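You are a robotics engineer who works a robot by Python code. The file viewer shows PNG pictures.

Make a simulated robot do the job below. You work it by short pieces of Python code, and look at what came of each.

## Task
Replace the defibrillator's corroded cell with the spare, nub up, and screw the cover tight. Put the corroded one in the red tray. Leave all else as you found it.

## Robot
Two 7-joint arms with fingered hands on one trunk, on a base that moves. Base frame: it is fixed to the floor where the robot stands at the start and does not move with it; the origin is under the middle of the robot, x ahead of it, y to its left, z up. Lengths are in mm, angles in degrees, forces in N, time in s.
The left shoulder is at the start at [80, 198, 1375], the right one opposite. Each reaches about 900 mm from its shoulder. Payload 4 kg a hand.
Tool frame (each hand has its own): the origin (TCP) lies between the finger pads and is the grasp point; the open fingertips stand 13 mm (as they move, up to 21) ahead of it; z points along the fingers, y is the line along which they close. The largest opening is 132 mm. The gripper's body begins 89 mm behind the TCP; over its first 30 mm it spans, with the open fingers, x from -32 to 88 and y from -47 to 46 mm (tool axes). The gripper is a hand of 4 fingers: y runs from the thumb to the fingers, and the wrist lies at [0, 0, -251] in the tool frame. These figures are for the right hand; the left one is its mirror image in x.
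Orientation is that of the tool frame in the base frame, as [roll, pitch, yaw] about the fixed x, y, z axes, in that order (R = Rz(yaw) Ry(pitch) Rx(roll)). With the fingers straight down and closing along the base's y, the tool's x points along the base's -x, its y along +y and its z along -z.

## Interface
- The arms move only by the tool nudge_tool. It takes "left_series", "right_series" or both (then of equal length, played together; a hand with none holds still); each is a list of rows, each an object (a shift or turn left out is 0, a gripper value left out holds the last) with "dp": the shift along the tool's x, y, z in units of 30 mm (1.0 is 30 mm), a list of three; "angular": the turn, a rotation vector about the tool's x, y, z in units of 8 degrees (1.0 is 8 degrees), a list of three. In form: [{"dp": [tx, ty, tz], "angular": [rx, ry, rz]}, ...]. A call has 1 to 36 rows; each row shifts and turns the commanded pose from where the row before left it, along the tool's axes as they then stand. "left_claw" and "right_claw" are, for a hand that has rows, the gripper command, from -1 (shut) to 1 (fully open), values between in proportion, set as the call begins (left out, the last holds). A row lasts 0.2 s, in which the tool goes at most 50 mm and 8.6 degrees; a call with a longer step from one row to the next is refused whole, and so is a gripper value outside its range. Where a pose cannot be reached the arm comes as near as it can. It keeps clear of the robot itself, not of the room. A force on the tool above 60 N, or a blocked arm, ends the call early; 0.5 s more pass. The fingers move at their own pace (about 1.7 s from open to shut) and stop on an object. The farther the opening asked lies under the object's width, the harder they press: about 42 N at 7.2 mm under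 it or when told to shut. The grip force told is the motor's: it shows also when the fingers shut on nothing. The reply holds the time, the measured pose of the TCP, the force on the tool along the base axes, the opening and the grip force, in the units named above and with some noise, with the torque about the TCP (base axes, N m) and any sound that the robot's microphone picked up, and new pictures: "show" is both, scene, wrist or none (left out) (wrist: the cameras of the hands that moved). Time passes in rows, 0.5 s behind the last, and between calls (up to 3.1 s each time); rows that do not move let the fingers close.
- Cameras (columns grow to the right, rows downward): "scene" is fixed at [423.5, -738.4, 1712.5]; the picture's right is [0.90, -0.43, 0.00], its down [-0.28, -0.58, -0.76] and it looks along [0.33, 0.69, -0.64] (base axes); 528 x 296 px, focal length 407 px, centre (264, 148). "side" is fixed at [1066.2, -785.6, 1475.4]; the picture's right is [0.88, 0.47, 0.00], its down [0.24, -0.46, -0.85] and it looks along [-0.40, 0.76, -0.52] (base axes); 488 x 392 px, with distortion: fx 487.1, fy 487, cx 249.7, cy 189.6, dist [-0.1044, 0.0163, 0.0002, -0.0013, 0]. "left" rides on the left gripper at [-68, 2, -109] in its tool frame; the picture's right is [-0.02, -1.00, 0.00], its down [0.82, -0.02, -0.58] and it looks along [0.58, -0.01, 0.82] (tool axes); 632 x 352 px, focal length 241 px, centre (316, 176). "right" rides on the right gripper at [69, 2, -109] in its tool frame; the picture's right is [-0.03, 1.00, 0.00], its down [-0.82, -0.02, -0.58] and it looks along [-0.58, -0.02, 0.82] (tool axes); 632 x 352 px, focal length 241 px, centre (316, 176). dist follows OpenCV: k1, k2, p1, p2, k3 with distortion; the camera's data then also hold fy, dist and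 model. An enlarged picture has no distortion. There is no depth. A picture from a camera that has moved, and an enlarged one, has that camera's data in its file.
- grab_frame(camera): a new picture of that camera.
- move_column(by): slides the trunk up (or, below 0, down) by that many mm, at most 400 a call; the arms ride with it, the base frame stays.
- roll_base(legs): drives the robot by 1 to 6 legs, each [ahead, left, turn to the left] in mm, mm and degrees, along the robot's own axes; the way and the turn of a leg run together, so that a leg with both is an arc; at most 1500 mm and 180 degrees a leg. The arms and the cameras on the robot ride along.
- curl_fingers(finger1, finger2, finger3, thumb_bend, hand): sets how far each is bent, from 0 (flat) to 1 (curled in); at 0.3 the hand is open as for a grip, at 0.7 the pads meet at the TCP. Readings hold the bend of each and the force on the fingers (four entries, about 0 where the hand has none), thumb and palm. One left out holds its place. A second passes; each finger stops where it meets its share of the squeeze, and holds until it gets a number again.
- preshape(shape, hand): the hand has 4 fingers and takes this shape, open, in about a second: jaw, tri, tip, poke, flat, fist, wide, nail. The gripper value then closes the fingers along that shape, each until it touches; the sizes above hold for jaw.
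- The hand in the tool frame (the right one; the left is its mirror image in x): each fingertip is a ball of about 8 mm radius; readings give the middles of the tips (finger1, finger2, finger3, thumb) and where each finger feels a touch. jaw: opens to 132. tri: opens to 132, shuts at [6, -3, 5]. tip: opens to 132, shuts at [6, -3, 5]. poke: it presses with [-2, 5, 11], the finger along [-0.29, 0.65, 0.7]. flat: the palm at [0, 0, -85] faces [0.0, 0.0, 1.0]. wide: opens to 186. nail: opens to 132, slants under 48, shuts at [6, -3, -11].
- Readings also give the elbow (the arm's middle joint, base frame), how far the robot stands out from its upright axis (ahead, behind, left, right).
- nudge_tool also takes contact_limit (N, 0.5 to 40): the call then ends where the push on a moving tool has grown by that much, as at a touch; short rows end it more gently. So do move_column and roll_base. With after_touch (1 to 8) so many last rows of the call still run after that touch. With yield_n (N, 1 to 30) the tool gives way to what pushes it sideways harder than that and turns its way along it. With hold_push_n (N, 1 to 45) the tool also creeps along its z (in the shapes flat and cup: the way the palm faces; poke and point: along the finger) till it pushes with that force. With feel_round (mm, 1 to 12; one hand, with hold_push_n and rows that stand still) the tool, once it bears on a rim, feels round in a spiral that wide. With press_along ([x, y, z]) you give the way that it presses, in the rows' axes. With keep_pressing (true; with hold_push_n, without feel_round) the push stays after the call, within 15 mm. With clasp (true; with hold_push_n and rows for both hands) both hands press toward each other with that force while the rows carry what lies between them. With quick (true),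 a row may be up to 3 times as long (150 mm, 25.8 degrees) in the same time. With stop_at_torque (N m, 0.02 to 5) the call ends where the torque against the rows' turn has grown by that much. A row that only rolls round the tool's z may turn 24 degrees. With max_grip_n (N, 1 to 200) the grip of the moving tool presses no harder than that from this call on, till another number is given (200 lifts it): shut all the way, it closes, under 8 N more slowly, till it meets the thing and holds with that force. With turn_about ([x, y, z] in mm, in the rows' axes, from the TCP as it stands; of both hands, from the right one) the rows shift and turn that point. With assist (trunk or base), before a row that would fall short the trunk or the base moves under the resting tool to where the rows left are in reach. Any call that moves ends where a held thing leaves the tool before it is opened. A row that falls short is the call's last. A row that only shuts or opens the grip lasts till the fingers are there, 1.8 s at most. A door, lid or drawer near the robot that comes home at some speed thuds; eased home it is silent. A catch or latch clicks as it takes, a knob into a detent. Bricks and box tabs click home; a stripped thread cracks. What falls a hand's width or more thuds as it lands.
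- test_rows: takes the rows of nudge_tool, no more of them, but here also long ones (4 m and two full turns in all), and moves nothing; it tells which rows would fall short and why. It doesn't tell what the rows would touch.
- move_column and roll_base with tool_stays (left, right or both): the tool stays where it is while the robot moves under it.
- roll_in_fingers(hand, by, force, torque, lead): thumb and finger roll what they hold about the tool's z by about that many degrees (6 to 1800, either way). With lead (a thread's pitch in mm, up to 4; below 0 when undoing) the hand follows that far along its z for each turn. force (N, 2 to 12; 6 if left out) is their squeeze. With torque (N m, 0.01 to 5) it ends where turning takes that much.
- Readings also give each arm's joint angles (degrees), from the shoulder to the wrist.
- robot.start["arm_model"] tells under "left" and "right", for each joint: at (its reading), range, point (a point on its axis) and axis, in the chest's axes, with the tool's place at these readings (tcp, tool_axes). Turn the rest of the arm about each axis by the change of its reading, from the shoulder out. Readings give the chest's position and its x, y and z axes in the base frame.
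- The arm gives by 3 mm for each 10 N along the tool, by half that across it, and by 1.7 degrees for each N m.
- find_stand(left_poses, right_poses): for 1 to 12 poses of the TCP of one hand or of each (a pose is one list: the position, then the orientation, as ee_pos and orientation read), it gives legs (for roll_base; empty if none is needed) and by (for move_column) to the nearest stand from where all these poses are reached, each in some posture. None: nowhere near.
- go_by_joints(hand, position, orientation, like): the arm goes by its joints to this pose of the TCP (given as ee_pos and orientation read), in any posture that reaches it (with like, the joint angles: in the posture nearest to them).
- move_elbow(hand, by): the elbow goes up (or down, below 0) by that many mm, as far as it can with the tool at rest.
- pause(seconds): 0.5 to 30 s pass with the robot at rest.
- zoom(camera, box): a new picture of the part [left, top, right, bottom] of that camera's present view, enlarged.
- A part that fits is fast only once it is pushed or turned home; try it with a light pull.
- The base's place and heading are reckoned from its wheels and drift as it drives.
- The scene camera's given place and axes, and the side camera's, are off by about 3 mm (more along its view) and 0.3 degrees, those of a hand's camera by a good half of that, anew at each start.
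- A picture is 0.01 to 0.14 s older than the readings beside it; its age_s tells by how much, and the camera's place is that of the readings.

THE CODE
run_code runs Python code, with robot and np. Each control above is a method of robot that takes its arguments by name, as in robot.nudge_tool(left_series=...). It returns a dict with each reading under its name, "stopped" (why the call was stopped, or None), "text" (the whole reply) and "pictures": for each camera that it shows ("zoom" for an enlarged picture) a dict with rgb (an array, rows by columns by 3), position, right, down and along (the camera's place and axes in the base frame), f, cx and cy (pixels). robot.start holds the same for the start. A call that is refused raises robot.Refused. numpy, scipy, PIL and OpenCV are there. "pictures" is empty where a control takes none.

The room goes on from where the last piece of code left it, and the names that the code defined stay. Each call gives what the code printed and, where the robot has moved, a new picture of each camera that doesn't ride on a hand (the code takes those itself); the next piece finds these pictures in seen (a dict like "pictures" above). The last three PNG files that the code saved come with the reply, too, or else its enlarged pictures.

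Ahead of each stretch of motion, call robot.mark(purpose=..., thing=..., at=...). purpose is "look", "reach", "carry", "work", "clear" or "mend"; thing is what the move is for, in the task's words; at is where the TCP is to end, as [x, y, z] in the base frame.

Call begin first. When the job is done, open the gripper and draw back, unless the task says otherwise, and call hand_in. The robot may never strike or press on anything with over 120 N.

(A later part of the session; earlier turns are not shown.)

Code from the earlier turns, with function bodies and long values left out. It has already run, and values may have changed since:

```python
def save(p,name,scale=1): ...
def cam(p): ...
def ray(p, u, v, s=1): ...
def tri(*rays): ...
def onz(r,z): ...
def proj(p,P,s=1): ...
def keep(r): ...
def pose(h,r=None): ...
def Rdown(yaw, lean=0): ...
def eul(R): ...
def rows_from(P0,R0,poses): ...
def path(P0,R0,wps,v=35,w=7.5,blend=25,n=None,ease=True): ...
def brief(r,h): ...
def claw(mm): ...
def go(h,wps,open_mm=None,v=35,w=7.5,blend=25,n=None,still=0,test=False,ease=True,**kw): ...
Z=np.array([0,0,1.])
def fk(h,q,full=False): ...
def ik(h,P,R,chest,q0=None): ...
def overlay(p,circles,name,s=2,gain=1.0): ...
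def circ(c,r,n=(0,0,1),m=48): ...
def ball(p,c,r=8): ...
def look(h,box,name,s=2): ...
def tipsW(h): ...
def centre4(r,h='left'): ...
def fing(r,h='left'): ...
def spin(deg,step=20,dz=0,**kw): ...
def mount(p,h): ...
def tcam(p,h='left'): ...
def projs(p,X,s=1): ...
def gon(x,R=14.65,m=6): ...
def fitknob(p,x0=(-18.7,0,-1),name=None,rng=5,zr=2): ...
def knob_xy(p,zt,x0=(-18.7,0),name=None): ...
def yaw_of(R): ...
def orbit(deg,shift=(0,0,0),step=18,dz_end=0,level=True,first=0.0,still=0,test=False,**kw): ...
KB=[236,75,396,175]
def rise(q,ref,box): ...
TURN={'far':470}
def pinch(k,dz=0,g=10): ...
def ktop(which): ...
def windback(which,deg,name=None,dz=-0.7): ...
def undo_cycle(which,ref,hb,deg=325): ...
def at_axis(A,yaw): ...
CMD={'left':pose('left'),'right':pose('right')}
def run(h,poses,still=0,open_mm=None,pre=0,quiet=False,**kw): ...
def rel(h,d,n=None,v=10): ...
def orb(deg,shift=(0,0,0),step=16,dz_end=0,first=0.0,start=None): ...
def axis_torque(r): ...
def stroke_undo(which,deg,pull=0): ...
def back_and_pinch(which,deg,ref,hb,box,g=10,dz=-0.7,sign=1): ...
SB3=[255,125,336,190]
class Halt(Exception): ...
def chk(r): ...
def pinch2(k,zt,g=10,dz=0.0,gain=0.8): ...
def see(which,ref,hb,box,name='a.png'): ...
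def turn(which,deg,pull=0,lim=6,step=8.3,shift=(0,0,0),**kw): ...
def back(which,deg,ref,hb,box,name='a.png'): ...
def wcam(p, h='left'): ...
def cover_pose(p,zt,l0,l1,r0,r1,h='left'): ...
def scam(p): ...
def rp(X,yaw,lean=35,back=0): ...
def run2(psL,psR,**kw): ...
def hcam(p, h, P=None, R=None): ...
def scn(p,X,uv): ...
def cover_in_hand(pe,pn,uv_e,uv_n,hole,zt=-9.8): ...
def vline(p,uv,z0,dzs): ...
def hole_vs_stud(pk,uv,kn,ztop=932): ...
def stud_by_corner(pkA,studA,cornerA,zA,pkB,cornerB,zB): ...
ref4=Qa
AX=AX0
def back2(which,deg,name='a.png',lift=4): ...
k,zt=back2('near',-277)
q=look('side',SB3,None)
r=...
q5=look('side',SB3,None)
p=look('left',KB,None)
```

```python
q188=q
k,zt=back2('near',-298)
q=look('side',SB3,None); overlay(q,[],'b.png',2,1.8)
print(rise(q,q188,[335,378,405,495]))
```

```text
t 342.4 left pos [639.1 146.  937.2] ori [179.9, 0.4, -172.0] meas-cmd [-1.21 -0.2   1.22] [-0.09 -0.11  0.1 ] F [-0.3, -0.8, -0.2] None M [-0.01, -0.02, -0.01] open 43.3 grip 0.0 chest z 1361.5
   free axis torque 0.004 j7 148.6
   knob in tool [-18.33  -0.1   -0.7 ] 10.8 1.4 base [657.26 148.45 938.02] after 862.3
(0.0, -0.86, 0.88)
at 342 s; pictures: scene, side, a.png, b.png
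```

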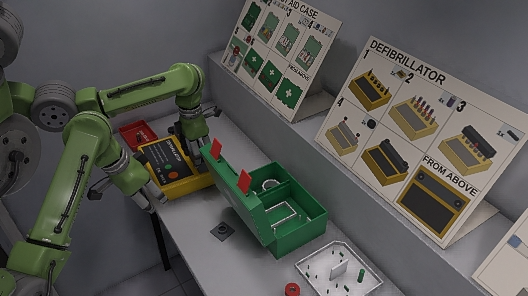

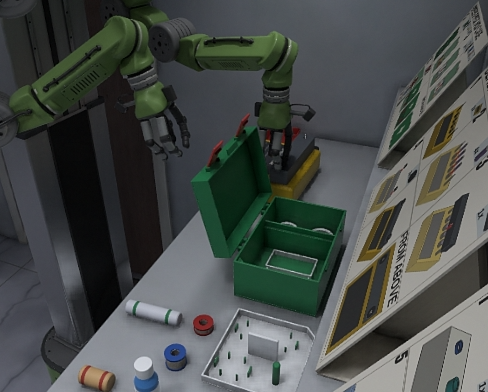

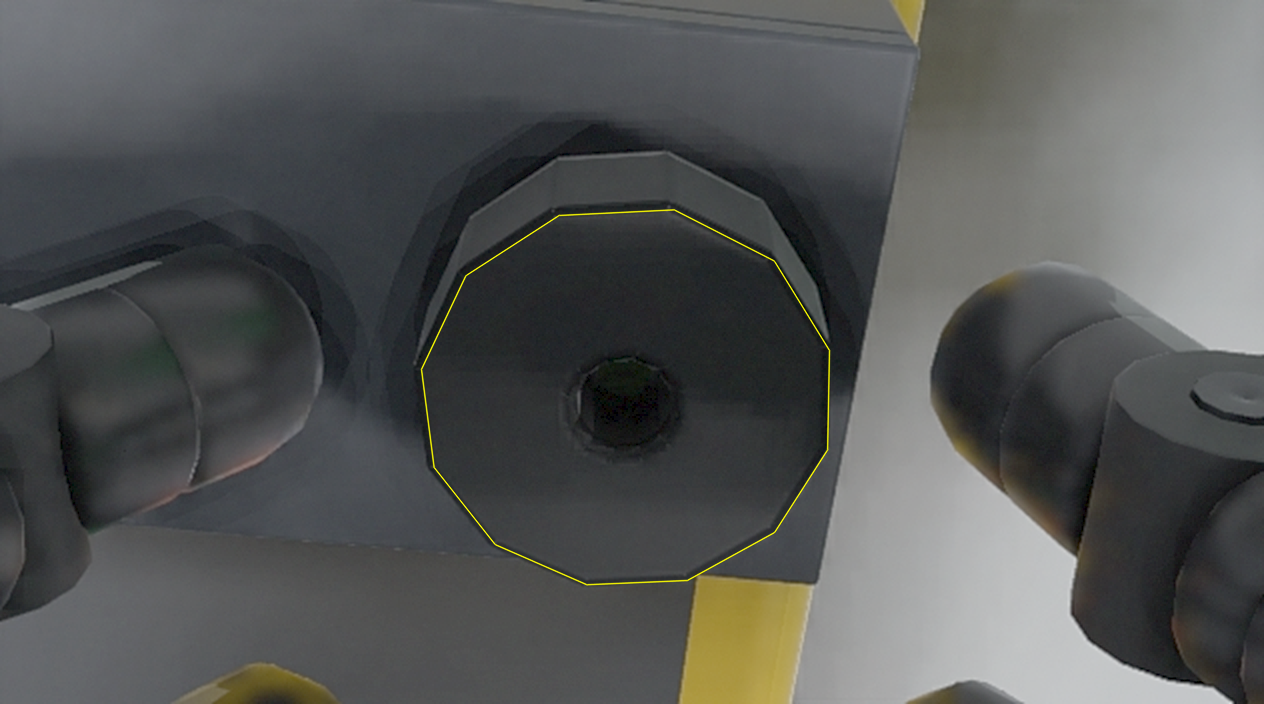

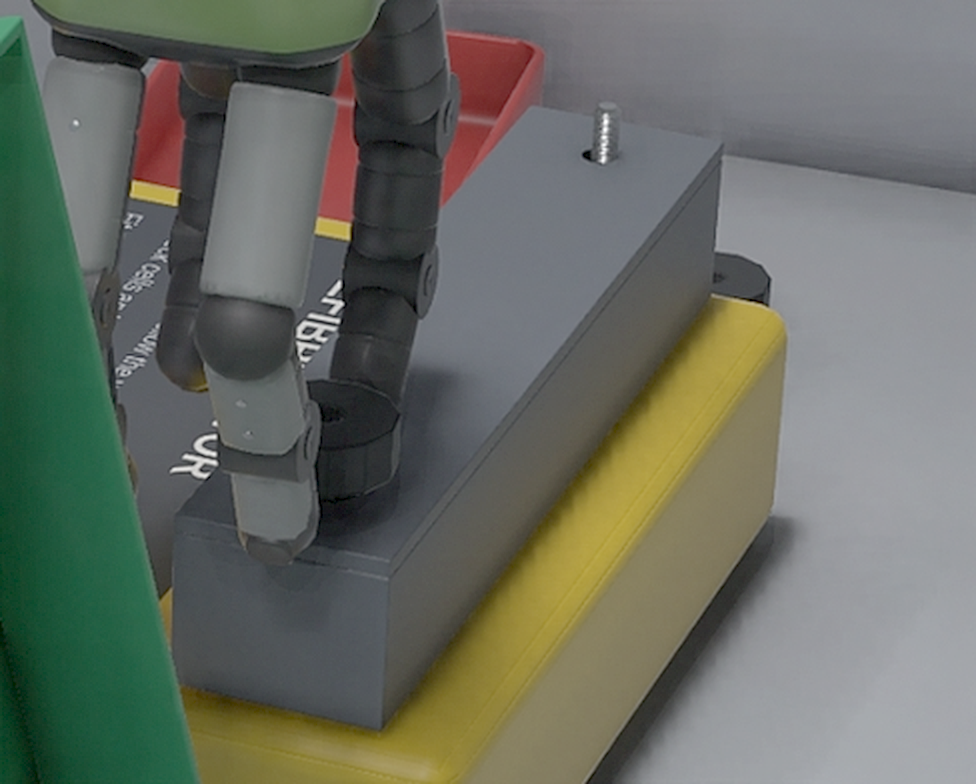

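```python
def pinch3(k,ztcp,g=10,gain=0.7):
    P,R=pose('left')
    d=[np.clip(gain*(k[0]-AX[0]),-3,3),np.clip(gain*k[1],-3,3),np.clip(CMD['left'][0][2]+1.3-ztcp,-2,2)]
    return chk(run('left',rel('left',d,n=1),still=5,left_claw=-1,max_grip_n=g))
try:
    for i in range(2):
        r=pinch3(k,938.1); fing(r)
        assert min(r['left_finger forces'][0],r['left_finger forces'][4])>5
        r=turn('near',298,step=8.55,stop_at_torque=0.16)
        k,zt=back2('near',-298)
        q=look('side',SB3,None); overlay(q,[],'b.png',2,1.8)
        print('SIDE',rise(q,q188,[335,378,405,495]))
except Halt as e:
    print('HALT',e); q=look('side',SB3,None); overlay(q,[],'b.png',2,1.8)
    p=look('left',KB,None); overlay(p,[],'a.png',2,1.8)
```

```text
t 344.7 left pos [639.1 145.7 938.1] ori [179.9, 0.4, -172.1] meas-cmd [-1.31 -0.44  1.3 ] [-0.09 -0.11 -0.  ] F [0.0, -0.9, 0.6] [0.5, 0.27, 0.25] M [0.01, 0.0, 0.0] open 16.6 grip 9.5 chest z 1358.4
   tips [[-17.9, 19.9, 4.1], [17.6, 5.5, 4.8], [18.5, -5.8, 4.0], [-19.0, -20.0, 4.6]] ff [9.1, 0.0, 0.1, 0.1, 9.3, 0.1] touch [[-18.9, 13.8, 5.1], None, None, [-18.2, -15.3, 5.3]] meanF [0.5, 0.27, 0.25] j7 149.3
t 352.5 left pos [652.  132.4 937.5] ori [179.9, 0.1, -110.3] meas-cmd [-0.18  0.85  1.53] [-0.22 -0.02 -0.2 ] F [1.8, -1.2, -0.8] None M [-0.06, -0.06, 0.01] open 15.4 grip 9.8 chest z 1363.0
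   tips [[-17.9, 19.9, 4.1], [17.6, 5.5, 4.8], [18.5, -5.8, 4.0], [-18.1, -20.1, 6.3]] ff [8.8, 0.0, 0.1, 0.0, 10.9, 0.0] touch [[-19.4, 13.9, 5.2], None, None, [-17.6, -15.4, 6.8]] meanF None j7 -128.8
   turned 298.2 axis torque 0.048
t 359.5 left pos [641.3 147.4 938.1] ori [179.8, 0.7, -172.1] meas-cmd [0.89 1.26 2.13] [ 0.05 -0.4  -0.  ] F [-0.2, 0.0, 0.2] None M [0.0, 0.01, 0.01] open 43.5 grip 0.0 chest z 1358.3
   free axis torque 0.009 j7 149.2
   knob in tool [-18.02  -0.58   1.03] 10.9 1.2 base [659.24 149.31 937.29] after 564.0999999999999
SIDE (0.0, -1.71, 0.86)
t 361.8 left pos [640.1 145.9 939. ] ori [179.9, 0.6, -172.1] meas-cmd [-0.23  0.18  2.2 ] [-0.06 -0.31 -0.  ] F [0.5, -1.2, 0.8] [0.0, -0.14, -0.09] M [-0.03, 0.03, 0.04] open 17.6 grip 10.4 chest z 1354.1
   tips [[-17.8, 21.1, 4.6], [17.8, 5.3, 3.6], [18.0, -6.1, 4.0], [-17.6, -18.1, 5.1]] ff [8.2, 0.0, 0.1, 0.0, 8.5, 0.1] touch [[-19.7, 15.0, 5.4], None, None, [-18.5, -14.0, 4.9]] meanF [0.0, -0.14, -0.09] j7 150.1
t 369.5 left pos [652.3 131.5 938.6] ori [179.8, 0.1, -110.0] meas-cmd [0.19 0.37 2.63] [-0.19  0.07  0.1 ] F [0.8, 0.6, 0.4] None M [-0.03, 0.03, -0.01] open 16.8 grip 9.7 chest z 1358.4
   tips [[-17.8, 21.1, 4.6], [17.8, 5.3, 3.6], [18.0, -6.1, 4.0], [-18.9, -18.8, 5.3]] ff [8.9, 0.0, 0.0, 0.0, 9.2, 0.0] touch [[-19.4, 14.7, 4.4], None, None, [-18.3, -14.1, 5.1]] meanF None j7 -124.7
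   turned 297.9 axis torque -0.0
t 376.3 left pos [639.3 146.3 939.3] ori [179.9, 0.4, -171.9] meas-cmd [-1.03  0.58  3.33] [-0.09 -0.11  0.2 ] F [1.1, -0.3, -0.3] None M [0.0, -0.01, -0.03] open 45.2 grip 0.1 chest z 1355.8
   free axis torque -0.022 j7 149.8
   knob in tool [-18.85  -0.65   3.06] 7.2 2.4 base [658.07 148.32 936.37] after 266.19999999999993
SIDE (-0.11, -2.69, 0.82)
at 376 s; pictures: scene, side, a.png, b.png
```

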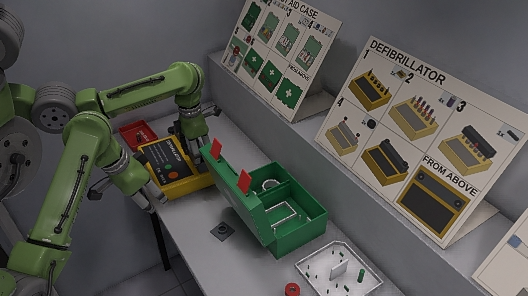

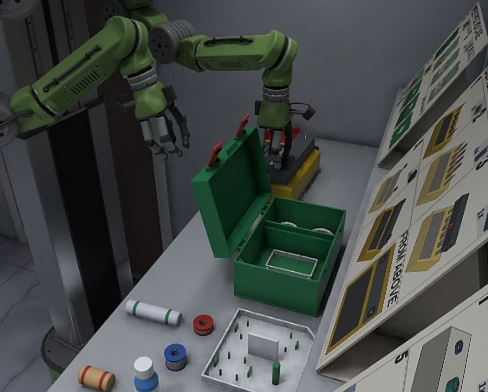

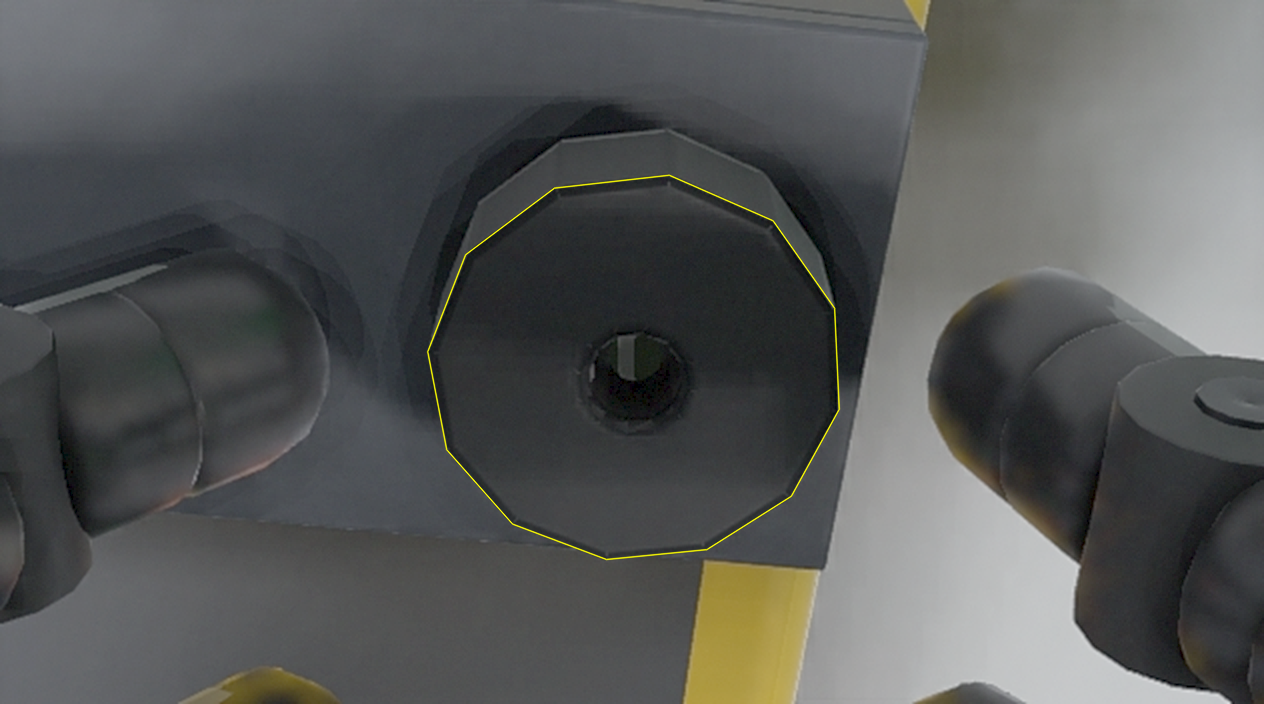

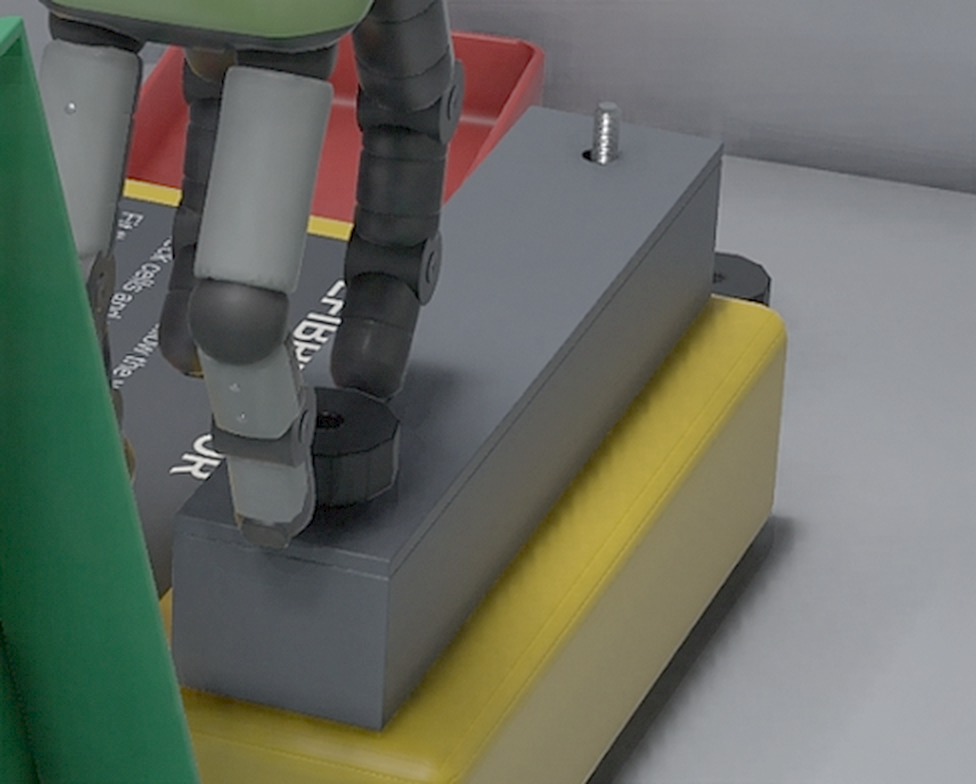

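```python
def pinch3(k,ztcp,g=10,gain=0.7):
    P,R=pose('left')
    d=[np.clip(gain*(k[0]-AX[0]),-3,3),np.clip(gain*k[1],-3,3),np.clip(0.8*(P[2]-ztcp),-2.5,2.5)]
    return chk(run('left',rel('left',d,n=1),still=5,left_claw=-1,max_grip_n=g))
def phase(which,name='a.png'):
    P,R=pose('left'); zt=P[2]-ktop(which)
    p=look('left',KB,None); k,ph,zf=knob_xy(p,zt,name=name)
    print('   knob in tool',k,'phase',round(ph,1),'zf',round(zf,1),'yaw',round(yaw_of(R),1)); return k,ph
try:
    r=pinch3(k,937.4); fing(r)
    assert min(r['left_finger forces'][0],r['left_finger forces'][4])>5
    phase('near')
    r=turn('near',210,step=8.55,stop_at_torque=0.14)
    phase('near')
    r=turn('near',110,step=4.5,stop_at_torque=0.14)
except Halt as e:
    print('HALT',e)
phase('near'); print(TURN)
q=look('side',SB3,None); overlay(q,[],'b.png',2,1.8)
```

```text
t 377.9 left pos [639.9 145.8 938.6] ori [179.9, 0.3, -172.1] meas-cmd [-0.95  0.46  4.15] [-0.1  -0.01 -0.  ] F [-0.3, -0.6, -0.1] [-0.16, 0.19, 0.12] M [0.01, 0.01, 0.0] open 22.3 grip 0.1 chest z 1353.3
   tips [[-18.0, 23.4, 5.2], [18.0, 11.9, 5.8], [17.7, -13.7, 5.8], [-19.3, -22.5, 4.6]] ff [0.0, 0.0, 0.0, 0.0, 0.0, 0.0] touch None meanF [-0.16, 0.19, 0.12] j7 150.3
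Traceback (most recent call last):
  File "code100", line 12, in <module>
    assert min(r['left_finger forces'][0],r['left_finger forces'][4])>5
           ^^^^^^^^^^^^^^^^^^^^^^^^^^^^^^^^^^^^^^^^^^^^^^^^^^^^^^^^^^^^
AssertionError
at 378 s; pictures: scene, side
```

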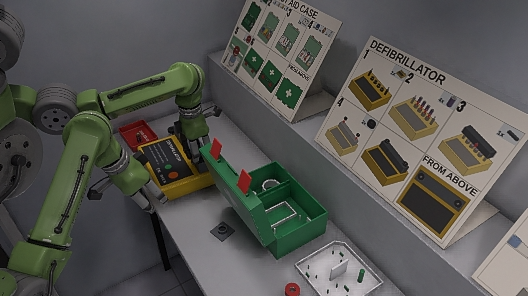

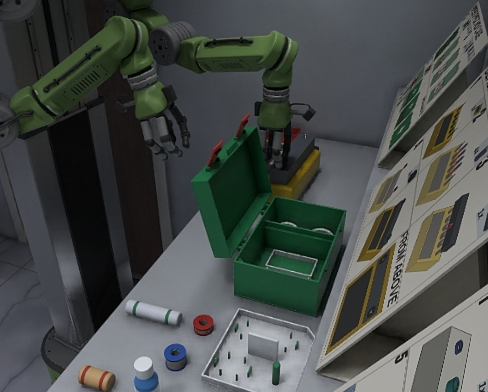

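```python
r=keep(robot.pause(seconds=0.5)); print(pose('left')[0],r['left_opening'],r['left_finger_force'],r['chest position']); fing(r)
phase('near')
q=look('side',SB3,None); overlay(q,[],'b.png',2,1.8)
```

```text
[639.8 145.9 938.3] 16.2 10.4 [186.8, -0.7, 1353.2]
   tips [[-17.7, 21.6, 4.7], [18.6, 4.8, 5.8], [18.4, -6.2, 6.0], [-20.0, -20.1, 5.5]] ff [6.0, 0.0, 0.0, 0.1, 5.5, 0.0] touch [[-18.9, 15.9, 4.9], None, None, [-18.4, -14.7, 5.0]] meanF [-0.15, 0.35, 0.33] j7 150.3
   knob in tool [-18.83   0.41   2.06] phase 6.4 zf 3.2 yaw -172.1
at 379 s; pictures: scene, side, a.png, b.png
```

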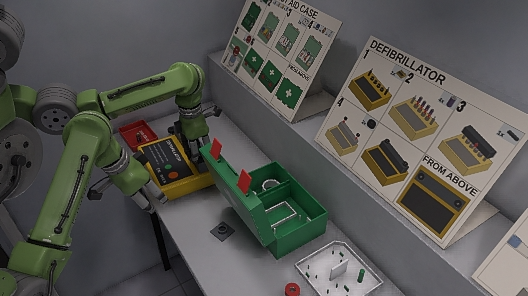

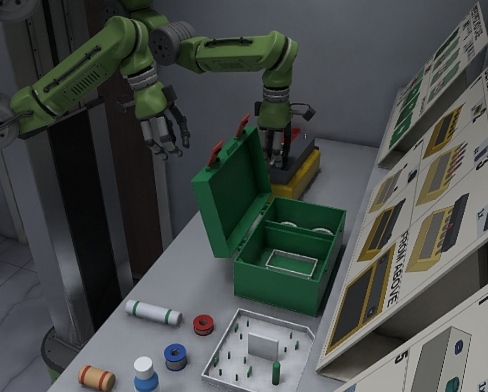

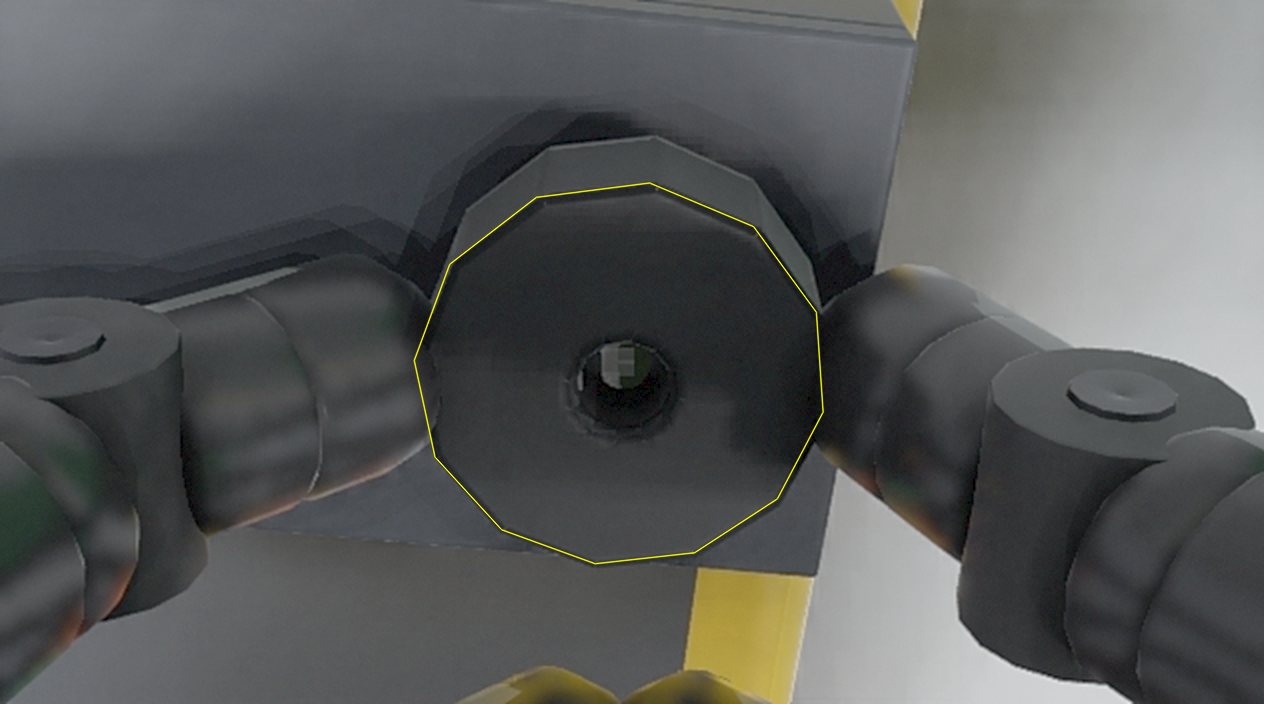

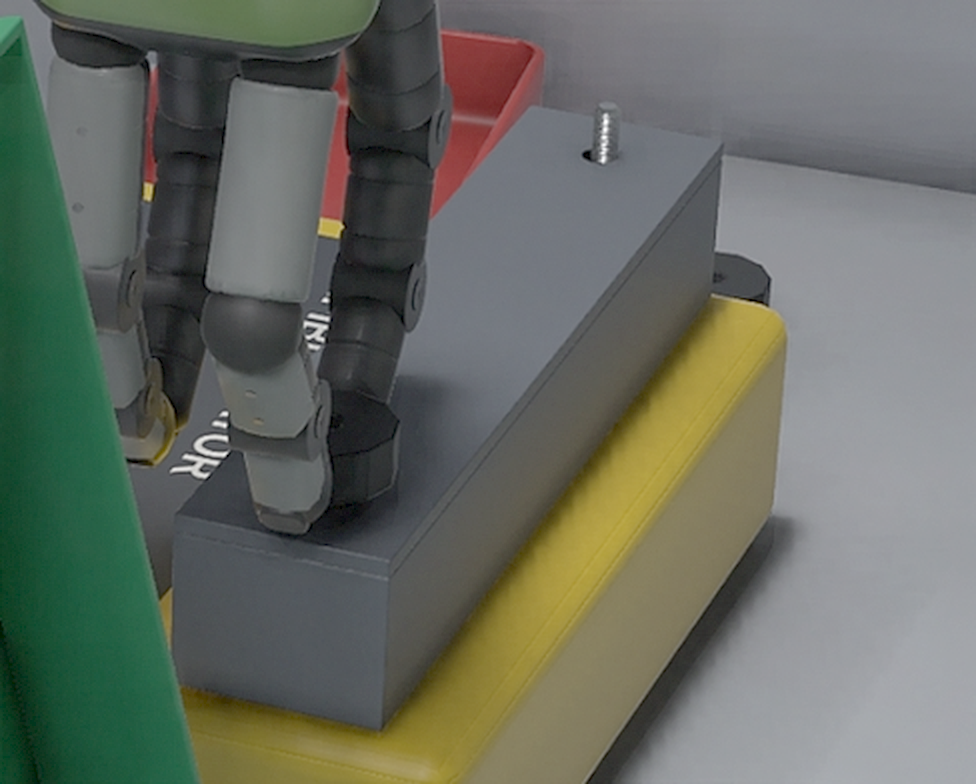

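```python
try:
    r=turn('near',210,step=8.55,stop_at_torque=0.14)
    phase('near')
    r=turn('near',110,step=4.5,stop_at_torque=0.14)
except Halt as e:
    print('HALT',e)
phase('near'); print(TURN)
q=look('side',SB3,None); overlay(q,[],'b.png',2,1.8)
```

```text
t 384.6 left pos [676.3 140.6 938.4] ori [179.7, 0.0, -22.0] meas-cmd [ 0.56 -0.39  4.53] [-0.21 -0.24  0.1 ] F [-0.5, -1.3, 0.6] None M [0.01, 0.02, 0.07] open 14.8 grip 9.8 chest z 1353.3
   tips [[-18.3, 19.9, 5.2], [17.9, 5.2, 5.4], [18.6, -6.5, 5.9], [-20.0, -20.1, 5.5]] ff [9.2, 0.0, 0.0, 0.1, 8.3, 0.0] touch [[-18.9, 14.7, 4.9], None, None, [-17.5, -15.1, 4.5]] meanF None j7 -46.3
   turned 209.9 axis torque 0.045
   knob in tool [-18.19   0.06   2.74] phase 9.1 zf 5.0 yaw -22.0
t 390.1 left pos [645.9 134.4 938.6] ori [179.9, 0.0, -131.8] meas-cmd [-0.78  0.06  5.04] [-0.29  0.13  0.3 ] F [-1.8, -1.1, 0.5] None M [-0.04, 0.0, 0.18] open 14.9 grip 10.6 chest z 1357.6
   tips [[-18.3, 19.9, 5.2], [17.9, 5.2, 5.4], [18.6, -6.5, 5.9], [-17.5, -19.9, 4.9]] ff [9.6, 0.0, 0.0, 0.0, 9.1, 0.0] touch [[-19.0, 14.8, 4.3], None, None, [-16.5, -15.3, 4.7]] meanF None j7 -141.8
   turned 109.8 axis torque 0.169
   knob in tool [-17.91   0.06   3.25] phase 4.4 zf 7.0 yaw -131.8
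{'far': 1730, 'near': np.float64(-53.500000000000085)}
at 390 s; pictures: scene, side, a.png, b.png
```

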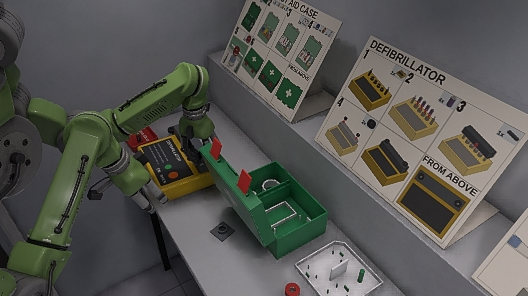

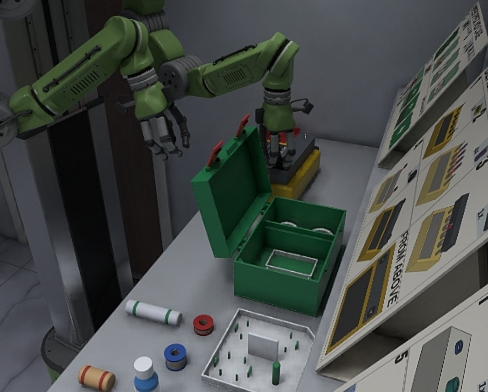

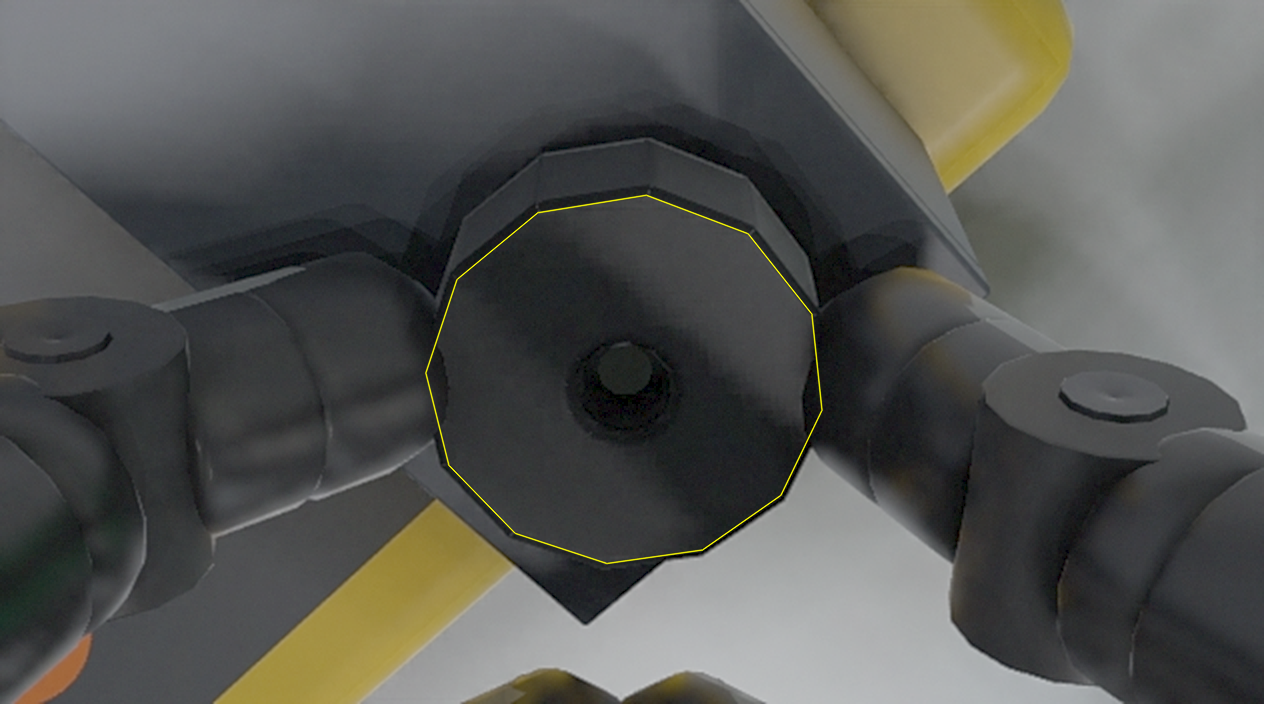

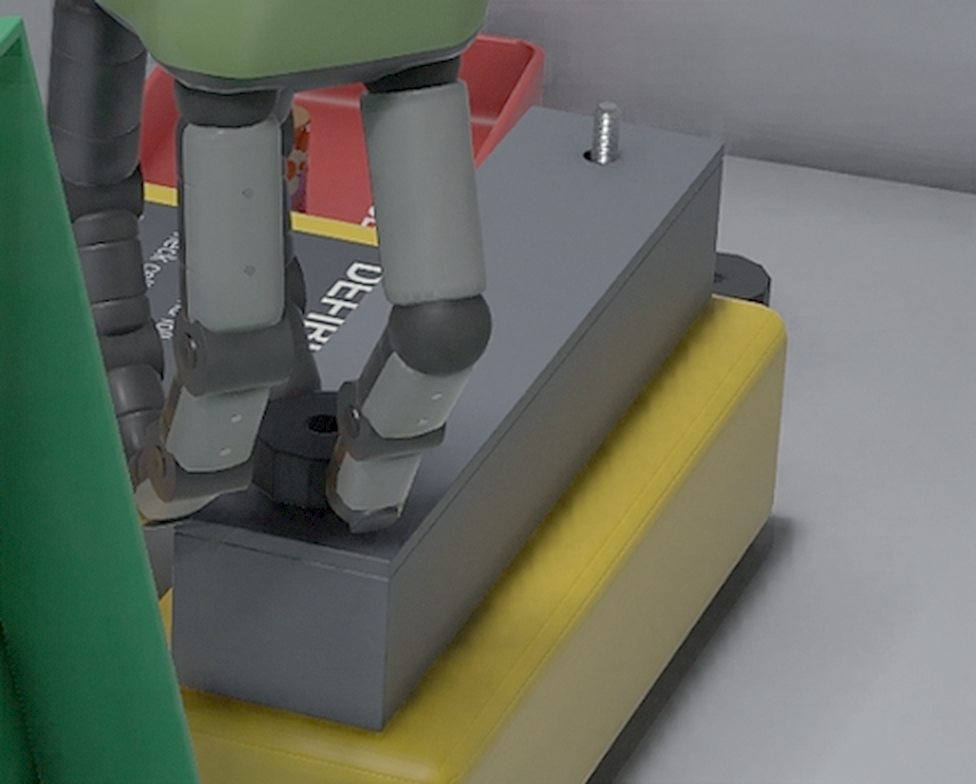

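```python
p0=look('left',KB,None)
try:
    r=turn('near',12,step=2.0,stop_at_torque=0.15)
except Halt as e:
    print('HALT',e)
r=keep(robot.pause(seconds=0.5)); print(r['left_moment'],r['left_contact_force'],axis_torque(r)); print([l for l in r['text'].split('\n') if 'sound' in l.lower() or 'heard' in l.lower()])
phase('near'); print(TURN)
q=look('side',SB3,None); overlay(q,[],'b.png',2,1.8)
```

```text
t 391.9 left pos [645.1 138.3 938.3] ori [179.5, 0.2, -143.7] meas-cmd [0.96 1.13 4.77] [0.18 0.26 0.4 ] F [0.6, 0.9, 0.4] None M [0.01, 0.01, 0.15] open 14.9 grip 9.9 chest z 1360.1
   tips [[-18.3, 19.9, 5.2], [17.9, 5.2, 5.4], [18.6, -6.5, 5.9], [-17.5, -19.9, 4.9]] ff [8.3, 0.0, 0.0, 0.0, 8.2, 0.1] touch [[-17.1, 15.0, 5.0], None, None, [-17.5, -15.3, 4.4]] meanF None j7 -153.8
   turned 11.9 axis torque 0.143
[0.01, 0.03, 0.11] [0.3, 1.1, 0.3] 0.097
[]
   knob in tool [-16.14   0.36   2.88] phase 28.3 zf 4.5 yaw -143.8
{'far': 1730, 'near': np.float64(-65.40000000000006)}
at 392 s; pictures: scene, side, a.png, b.png
```

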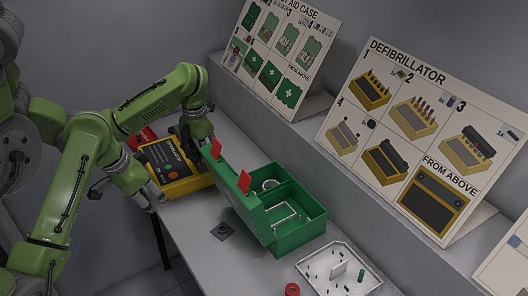

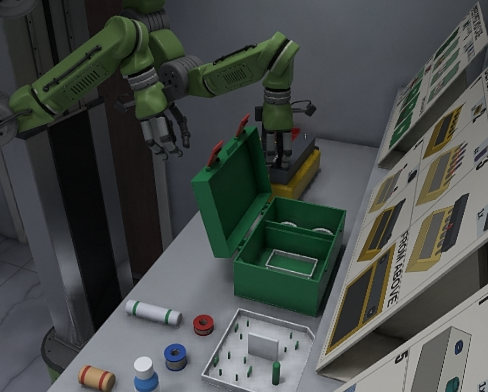

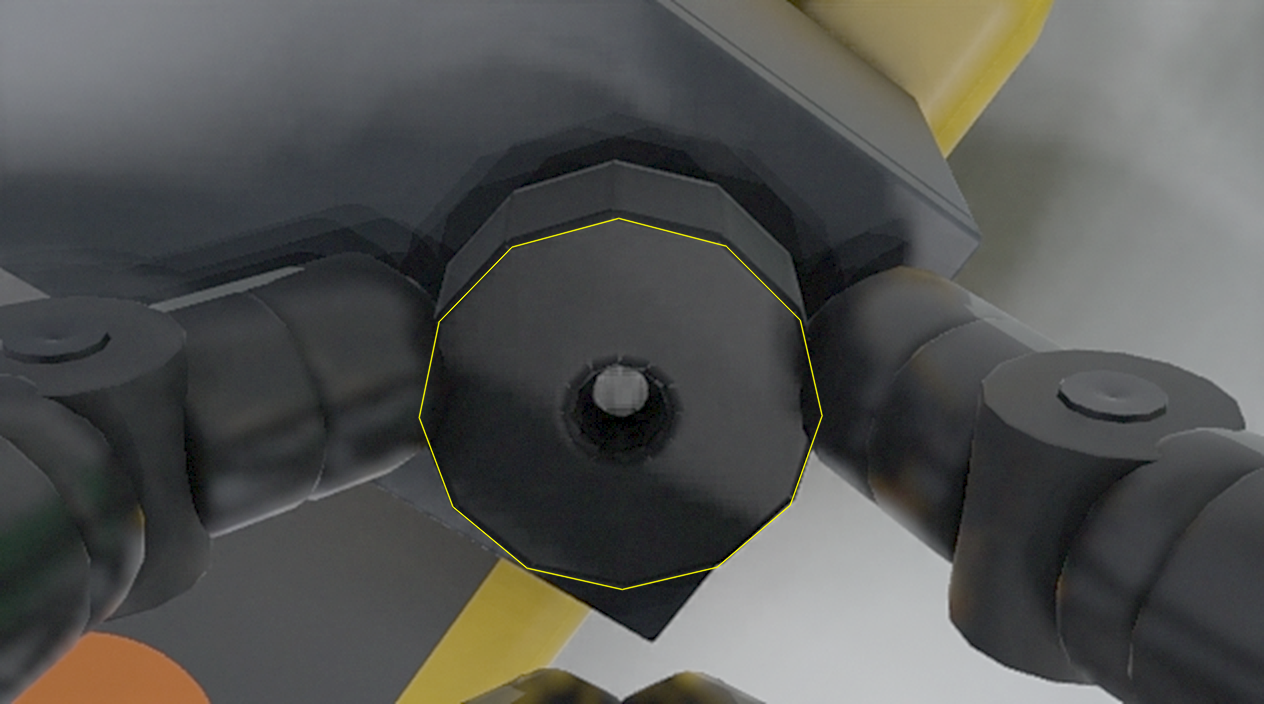

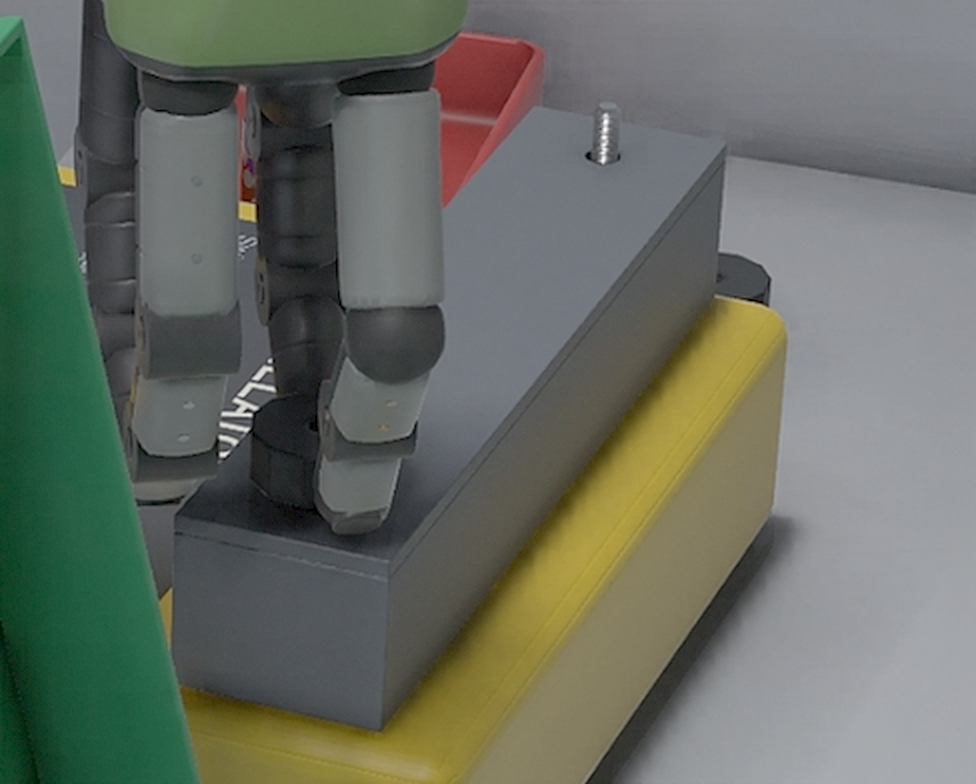

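```python
TURN['near']=0
def pinch3(k,ztcp,g=10,gain=0.7,still=7):
    P,R=pose('left')
    d=[np.clip(gain*(k[0]-AX[0]),-3,3),np.clip(gain*k[1],-3,3),np.clip(0.8*(P[2]-ztcp),-2.5,2.5)]
    return chk(run('left',rel('left',d,n=1),still=still,left_claw=-1,max_grip_n=g))
ps=orb(-50,step=9)
r=chk(run('left',ps,pre=2,open_mm=42,quick=True,contact_limit=3))
k,ph=phase('near')
q=look('side',SB3,None); overlay(q,[],'b.png',2,1.8)
```

```text
t 395.7 left pos [658.6 130.7 938. ] ori [179.7, 0.2, -94.2] meas-cmd [1.02 1.01 4.47] [-0.09  0.11 -0.1 ] F [-0.2, 0.6, 0.0] None M [-0.02, 0.0, 0.04] open 42.3 grip 0.0 chest z 1360.1
   knob in tool [-18.32   0.77   2.5 ] phase 15.4 zf 6.9 yaw -94.2
at 396 s; pictures: scene, side, a.png, b.png
```

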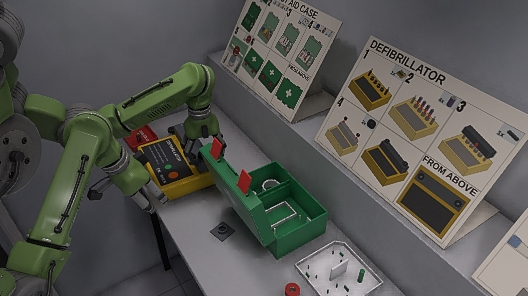

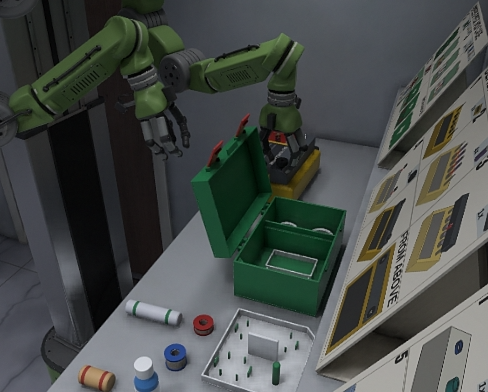

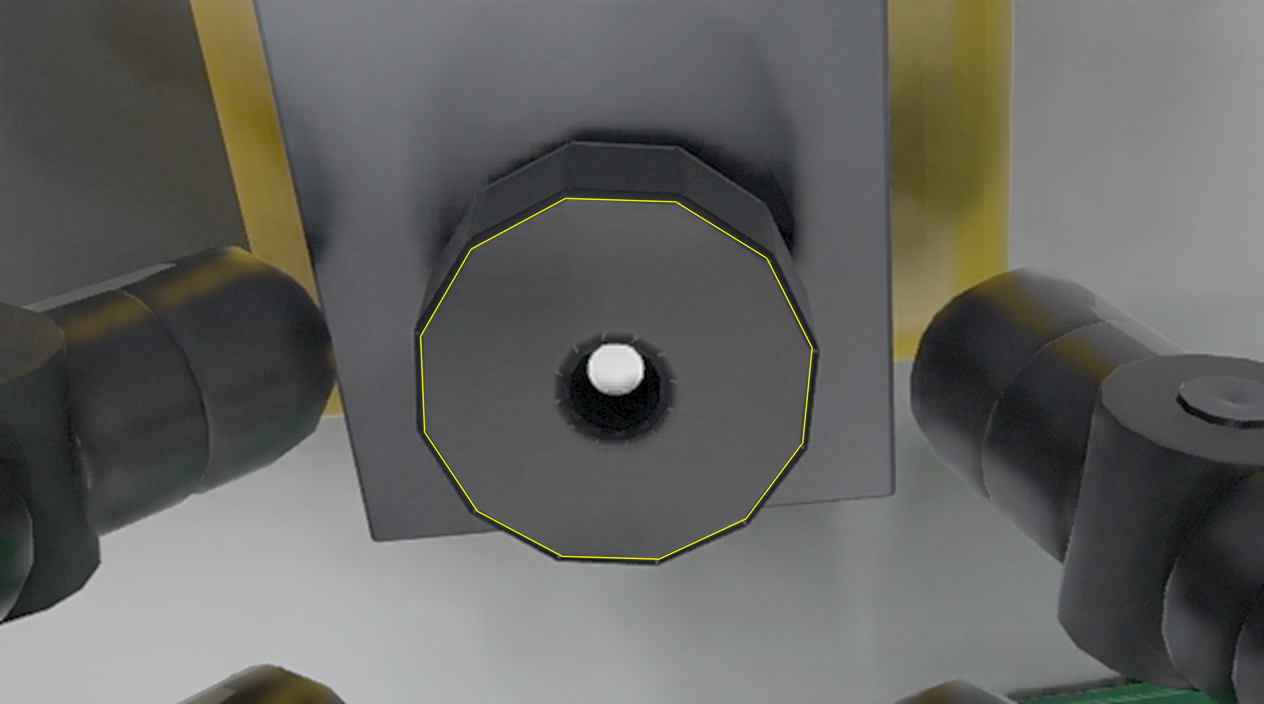

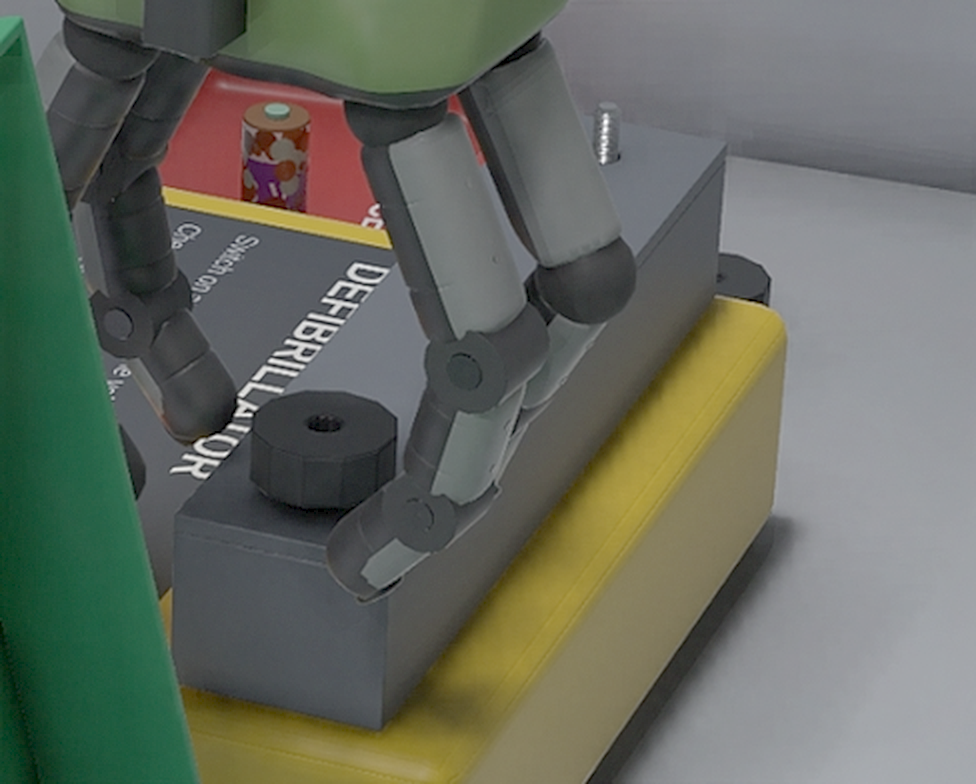

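```python
r=pinch3(k,937.2,g=18,still=8); fing(r); print(axis_torque(r))
k1,ph1=phase('near')
try:
    r=turn('near',30,step=2.0,stop_at_torque=0.27)
except Halt as e:
    print('HALT',e)
k2,ph2=phase('near'); print(TURN)
q=look('side',SB3,None); overlay(q,[],'b.png',2,1.8)
```

```text
t 398.3 left pos [655.7 130.7 938.9] ori [179.7, 0.2, -94.2] meas-cmd [-1.34  0.89  6.01] [-0.09  0.11 -0.1 ] F [-0.7, 0.1, -0.1] [-0.71, -0.19, 0.01] M [-0.02, -0.02, 0.01] open 16.9 grip 17.8 chest z 1360.1
   tips [[-17.9, 19.5, 5.4], [17.8, 5.0, 4.3], [18.2, -5.0, 4.0], [-19.1, -20.0, 4.7]] ff [17.1, 0.1, 0.0, 0.1, 16.1, 0.2] touch [[-17.6, 14.1, 4.4], None, None, [-19.3, -15.2, 4.8]] meanF [-0.71, -0.19, 0.01] j7 -114.2
-0.003
   knob in tool [-17.83  -0.55   3.4 ] phase 15.1 zf 6.5 yaw -94.2
t 403.6 left pos [649.5 132.9 938. ] ori [179.9, 0.2, -116.6] meas-cmd [0. 0. 0.] [0. 0. 0.] F [-0.1, -1.1, 0.1] None M [0.01, 0.03, 0.18] open 16.2 grip 17.9 chest z 1360.5
   > stopped in row 13 (left hand): the torque grew by the amount asked; the commanded pose is now the measured one
   tips [[-17.9, 19.5, 5.4], [17.8, 5.0, 4.3], [18.2, -5.0, 4.0], [-19.1, -20.0, 4.7]] ff [17.2, 0.0, 0.0, 0.0, 16.7, 0.0] touch [[-19.3, 13.4, 5.1], None, None, [-18.8, -15.4, 4.8]] meanF None j7 -135.1
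   turned 22.4 axis torque 0.187
HALT stopped in row 13 (left hand): the torque grew by the amount asked; the commanded pose is now the measured one
   knob in tool [-18.82  -0.45   2.56] phase 10.0 zf 4.3 yaw -116.6
{'far': 1730, 'near': np.float64(-22.39999999999999)}
at 404 s; pictures: scene, side, a.png, b.png
```

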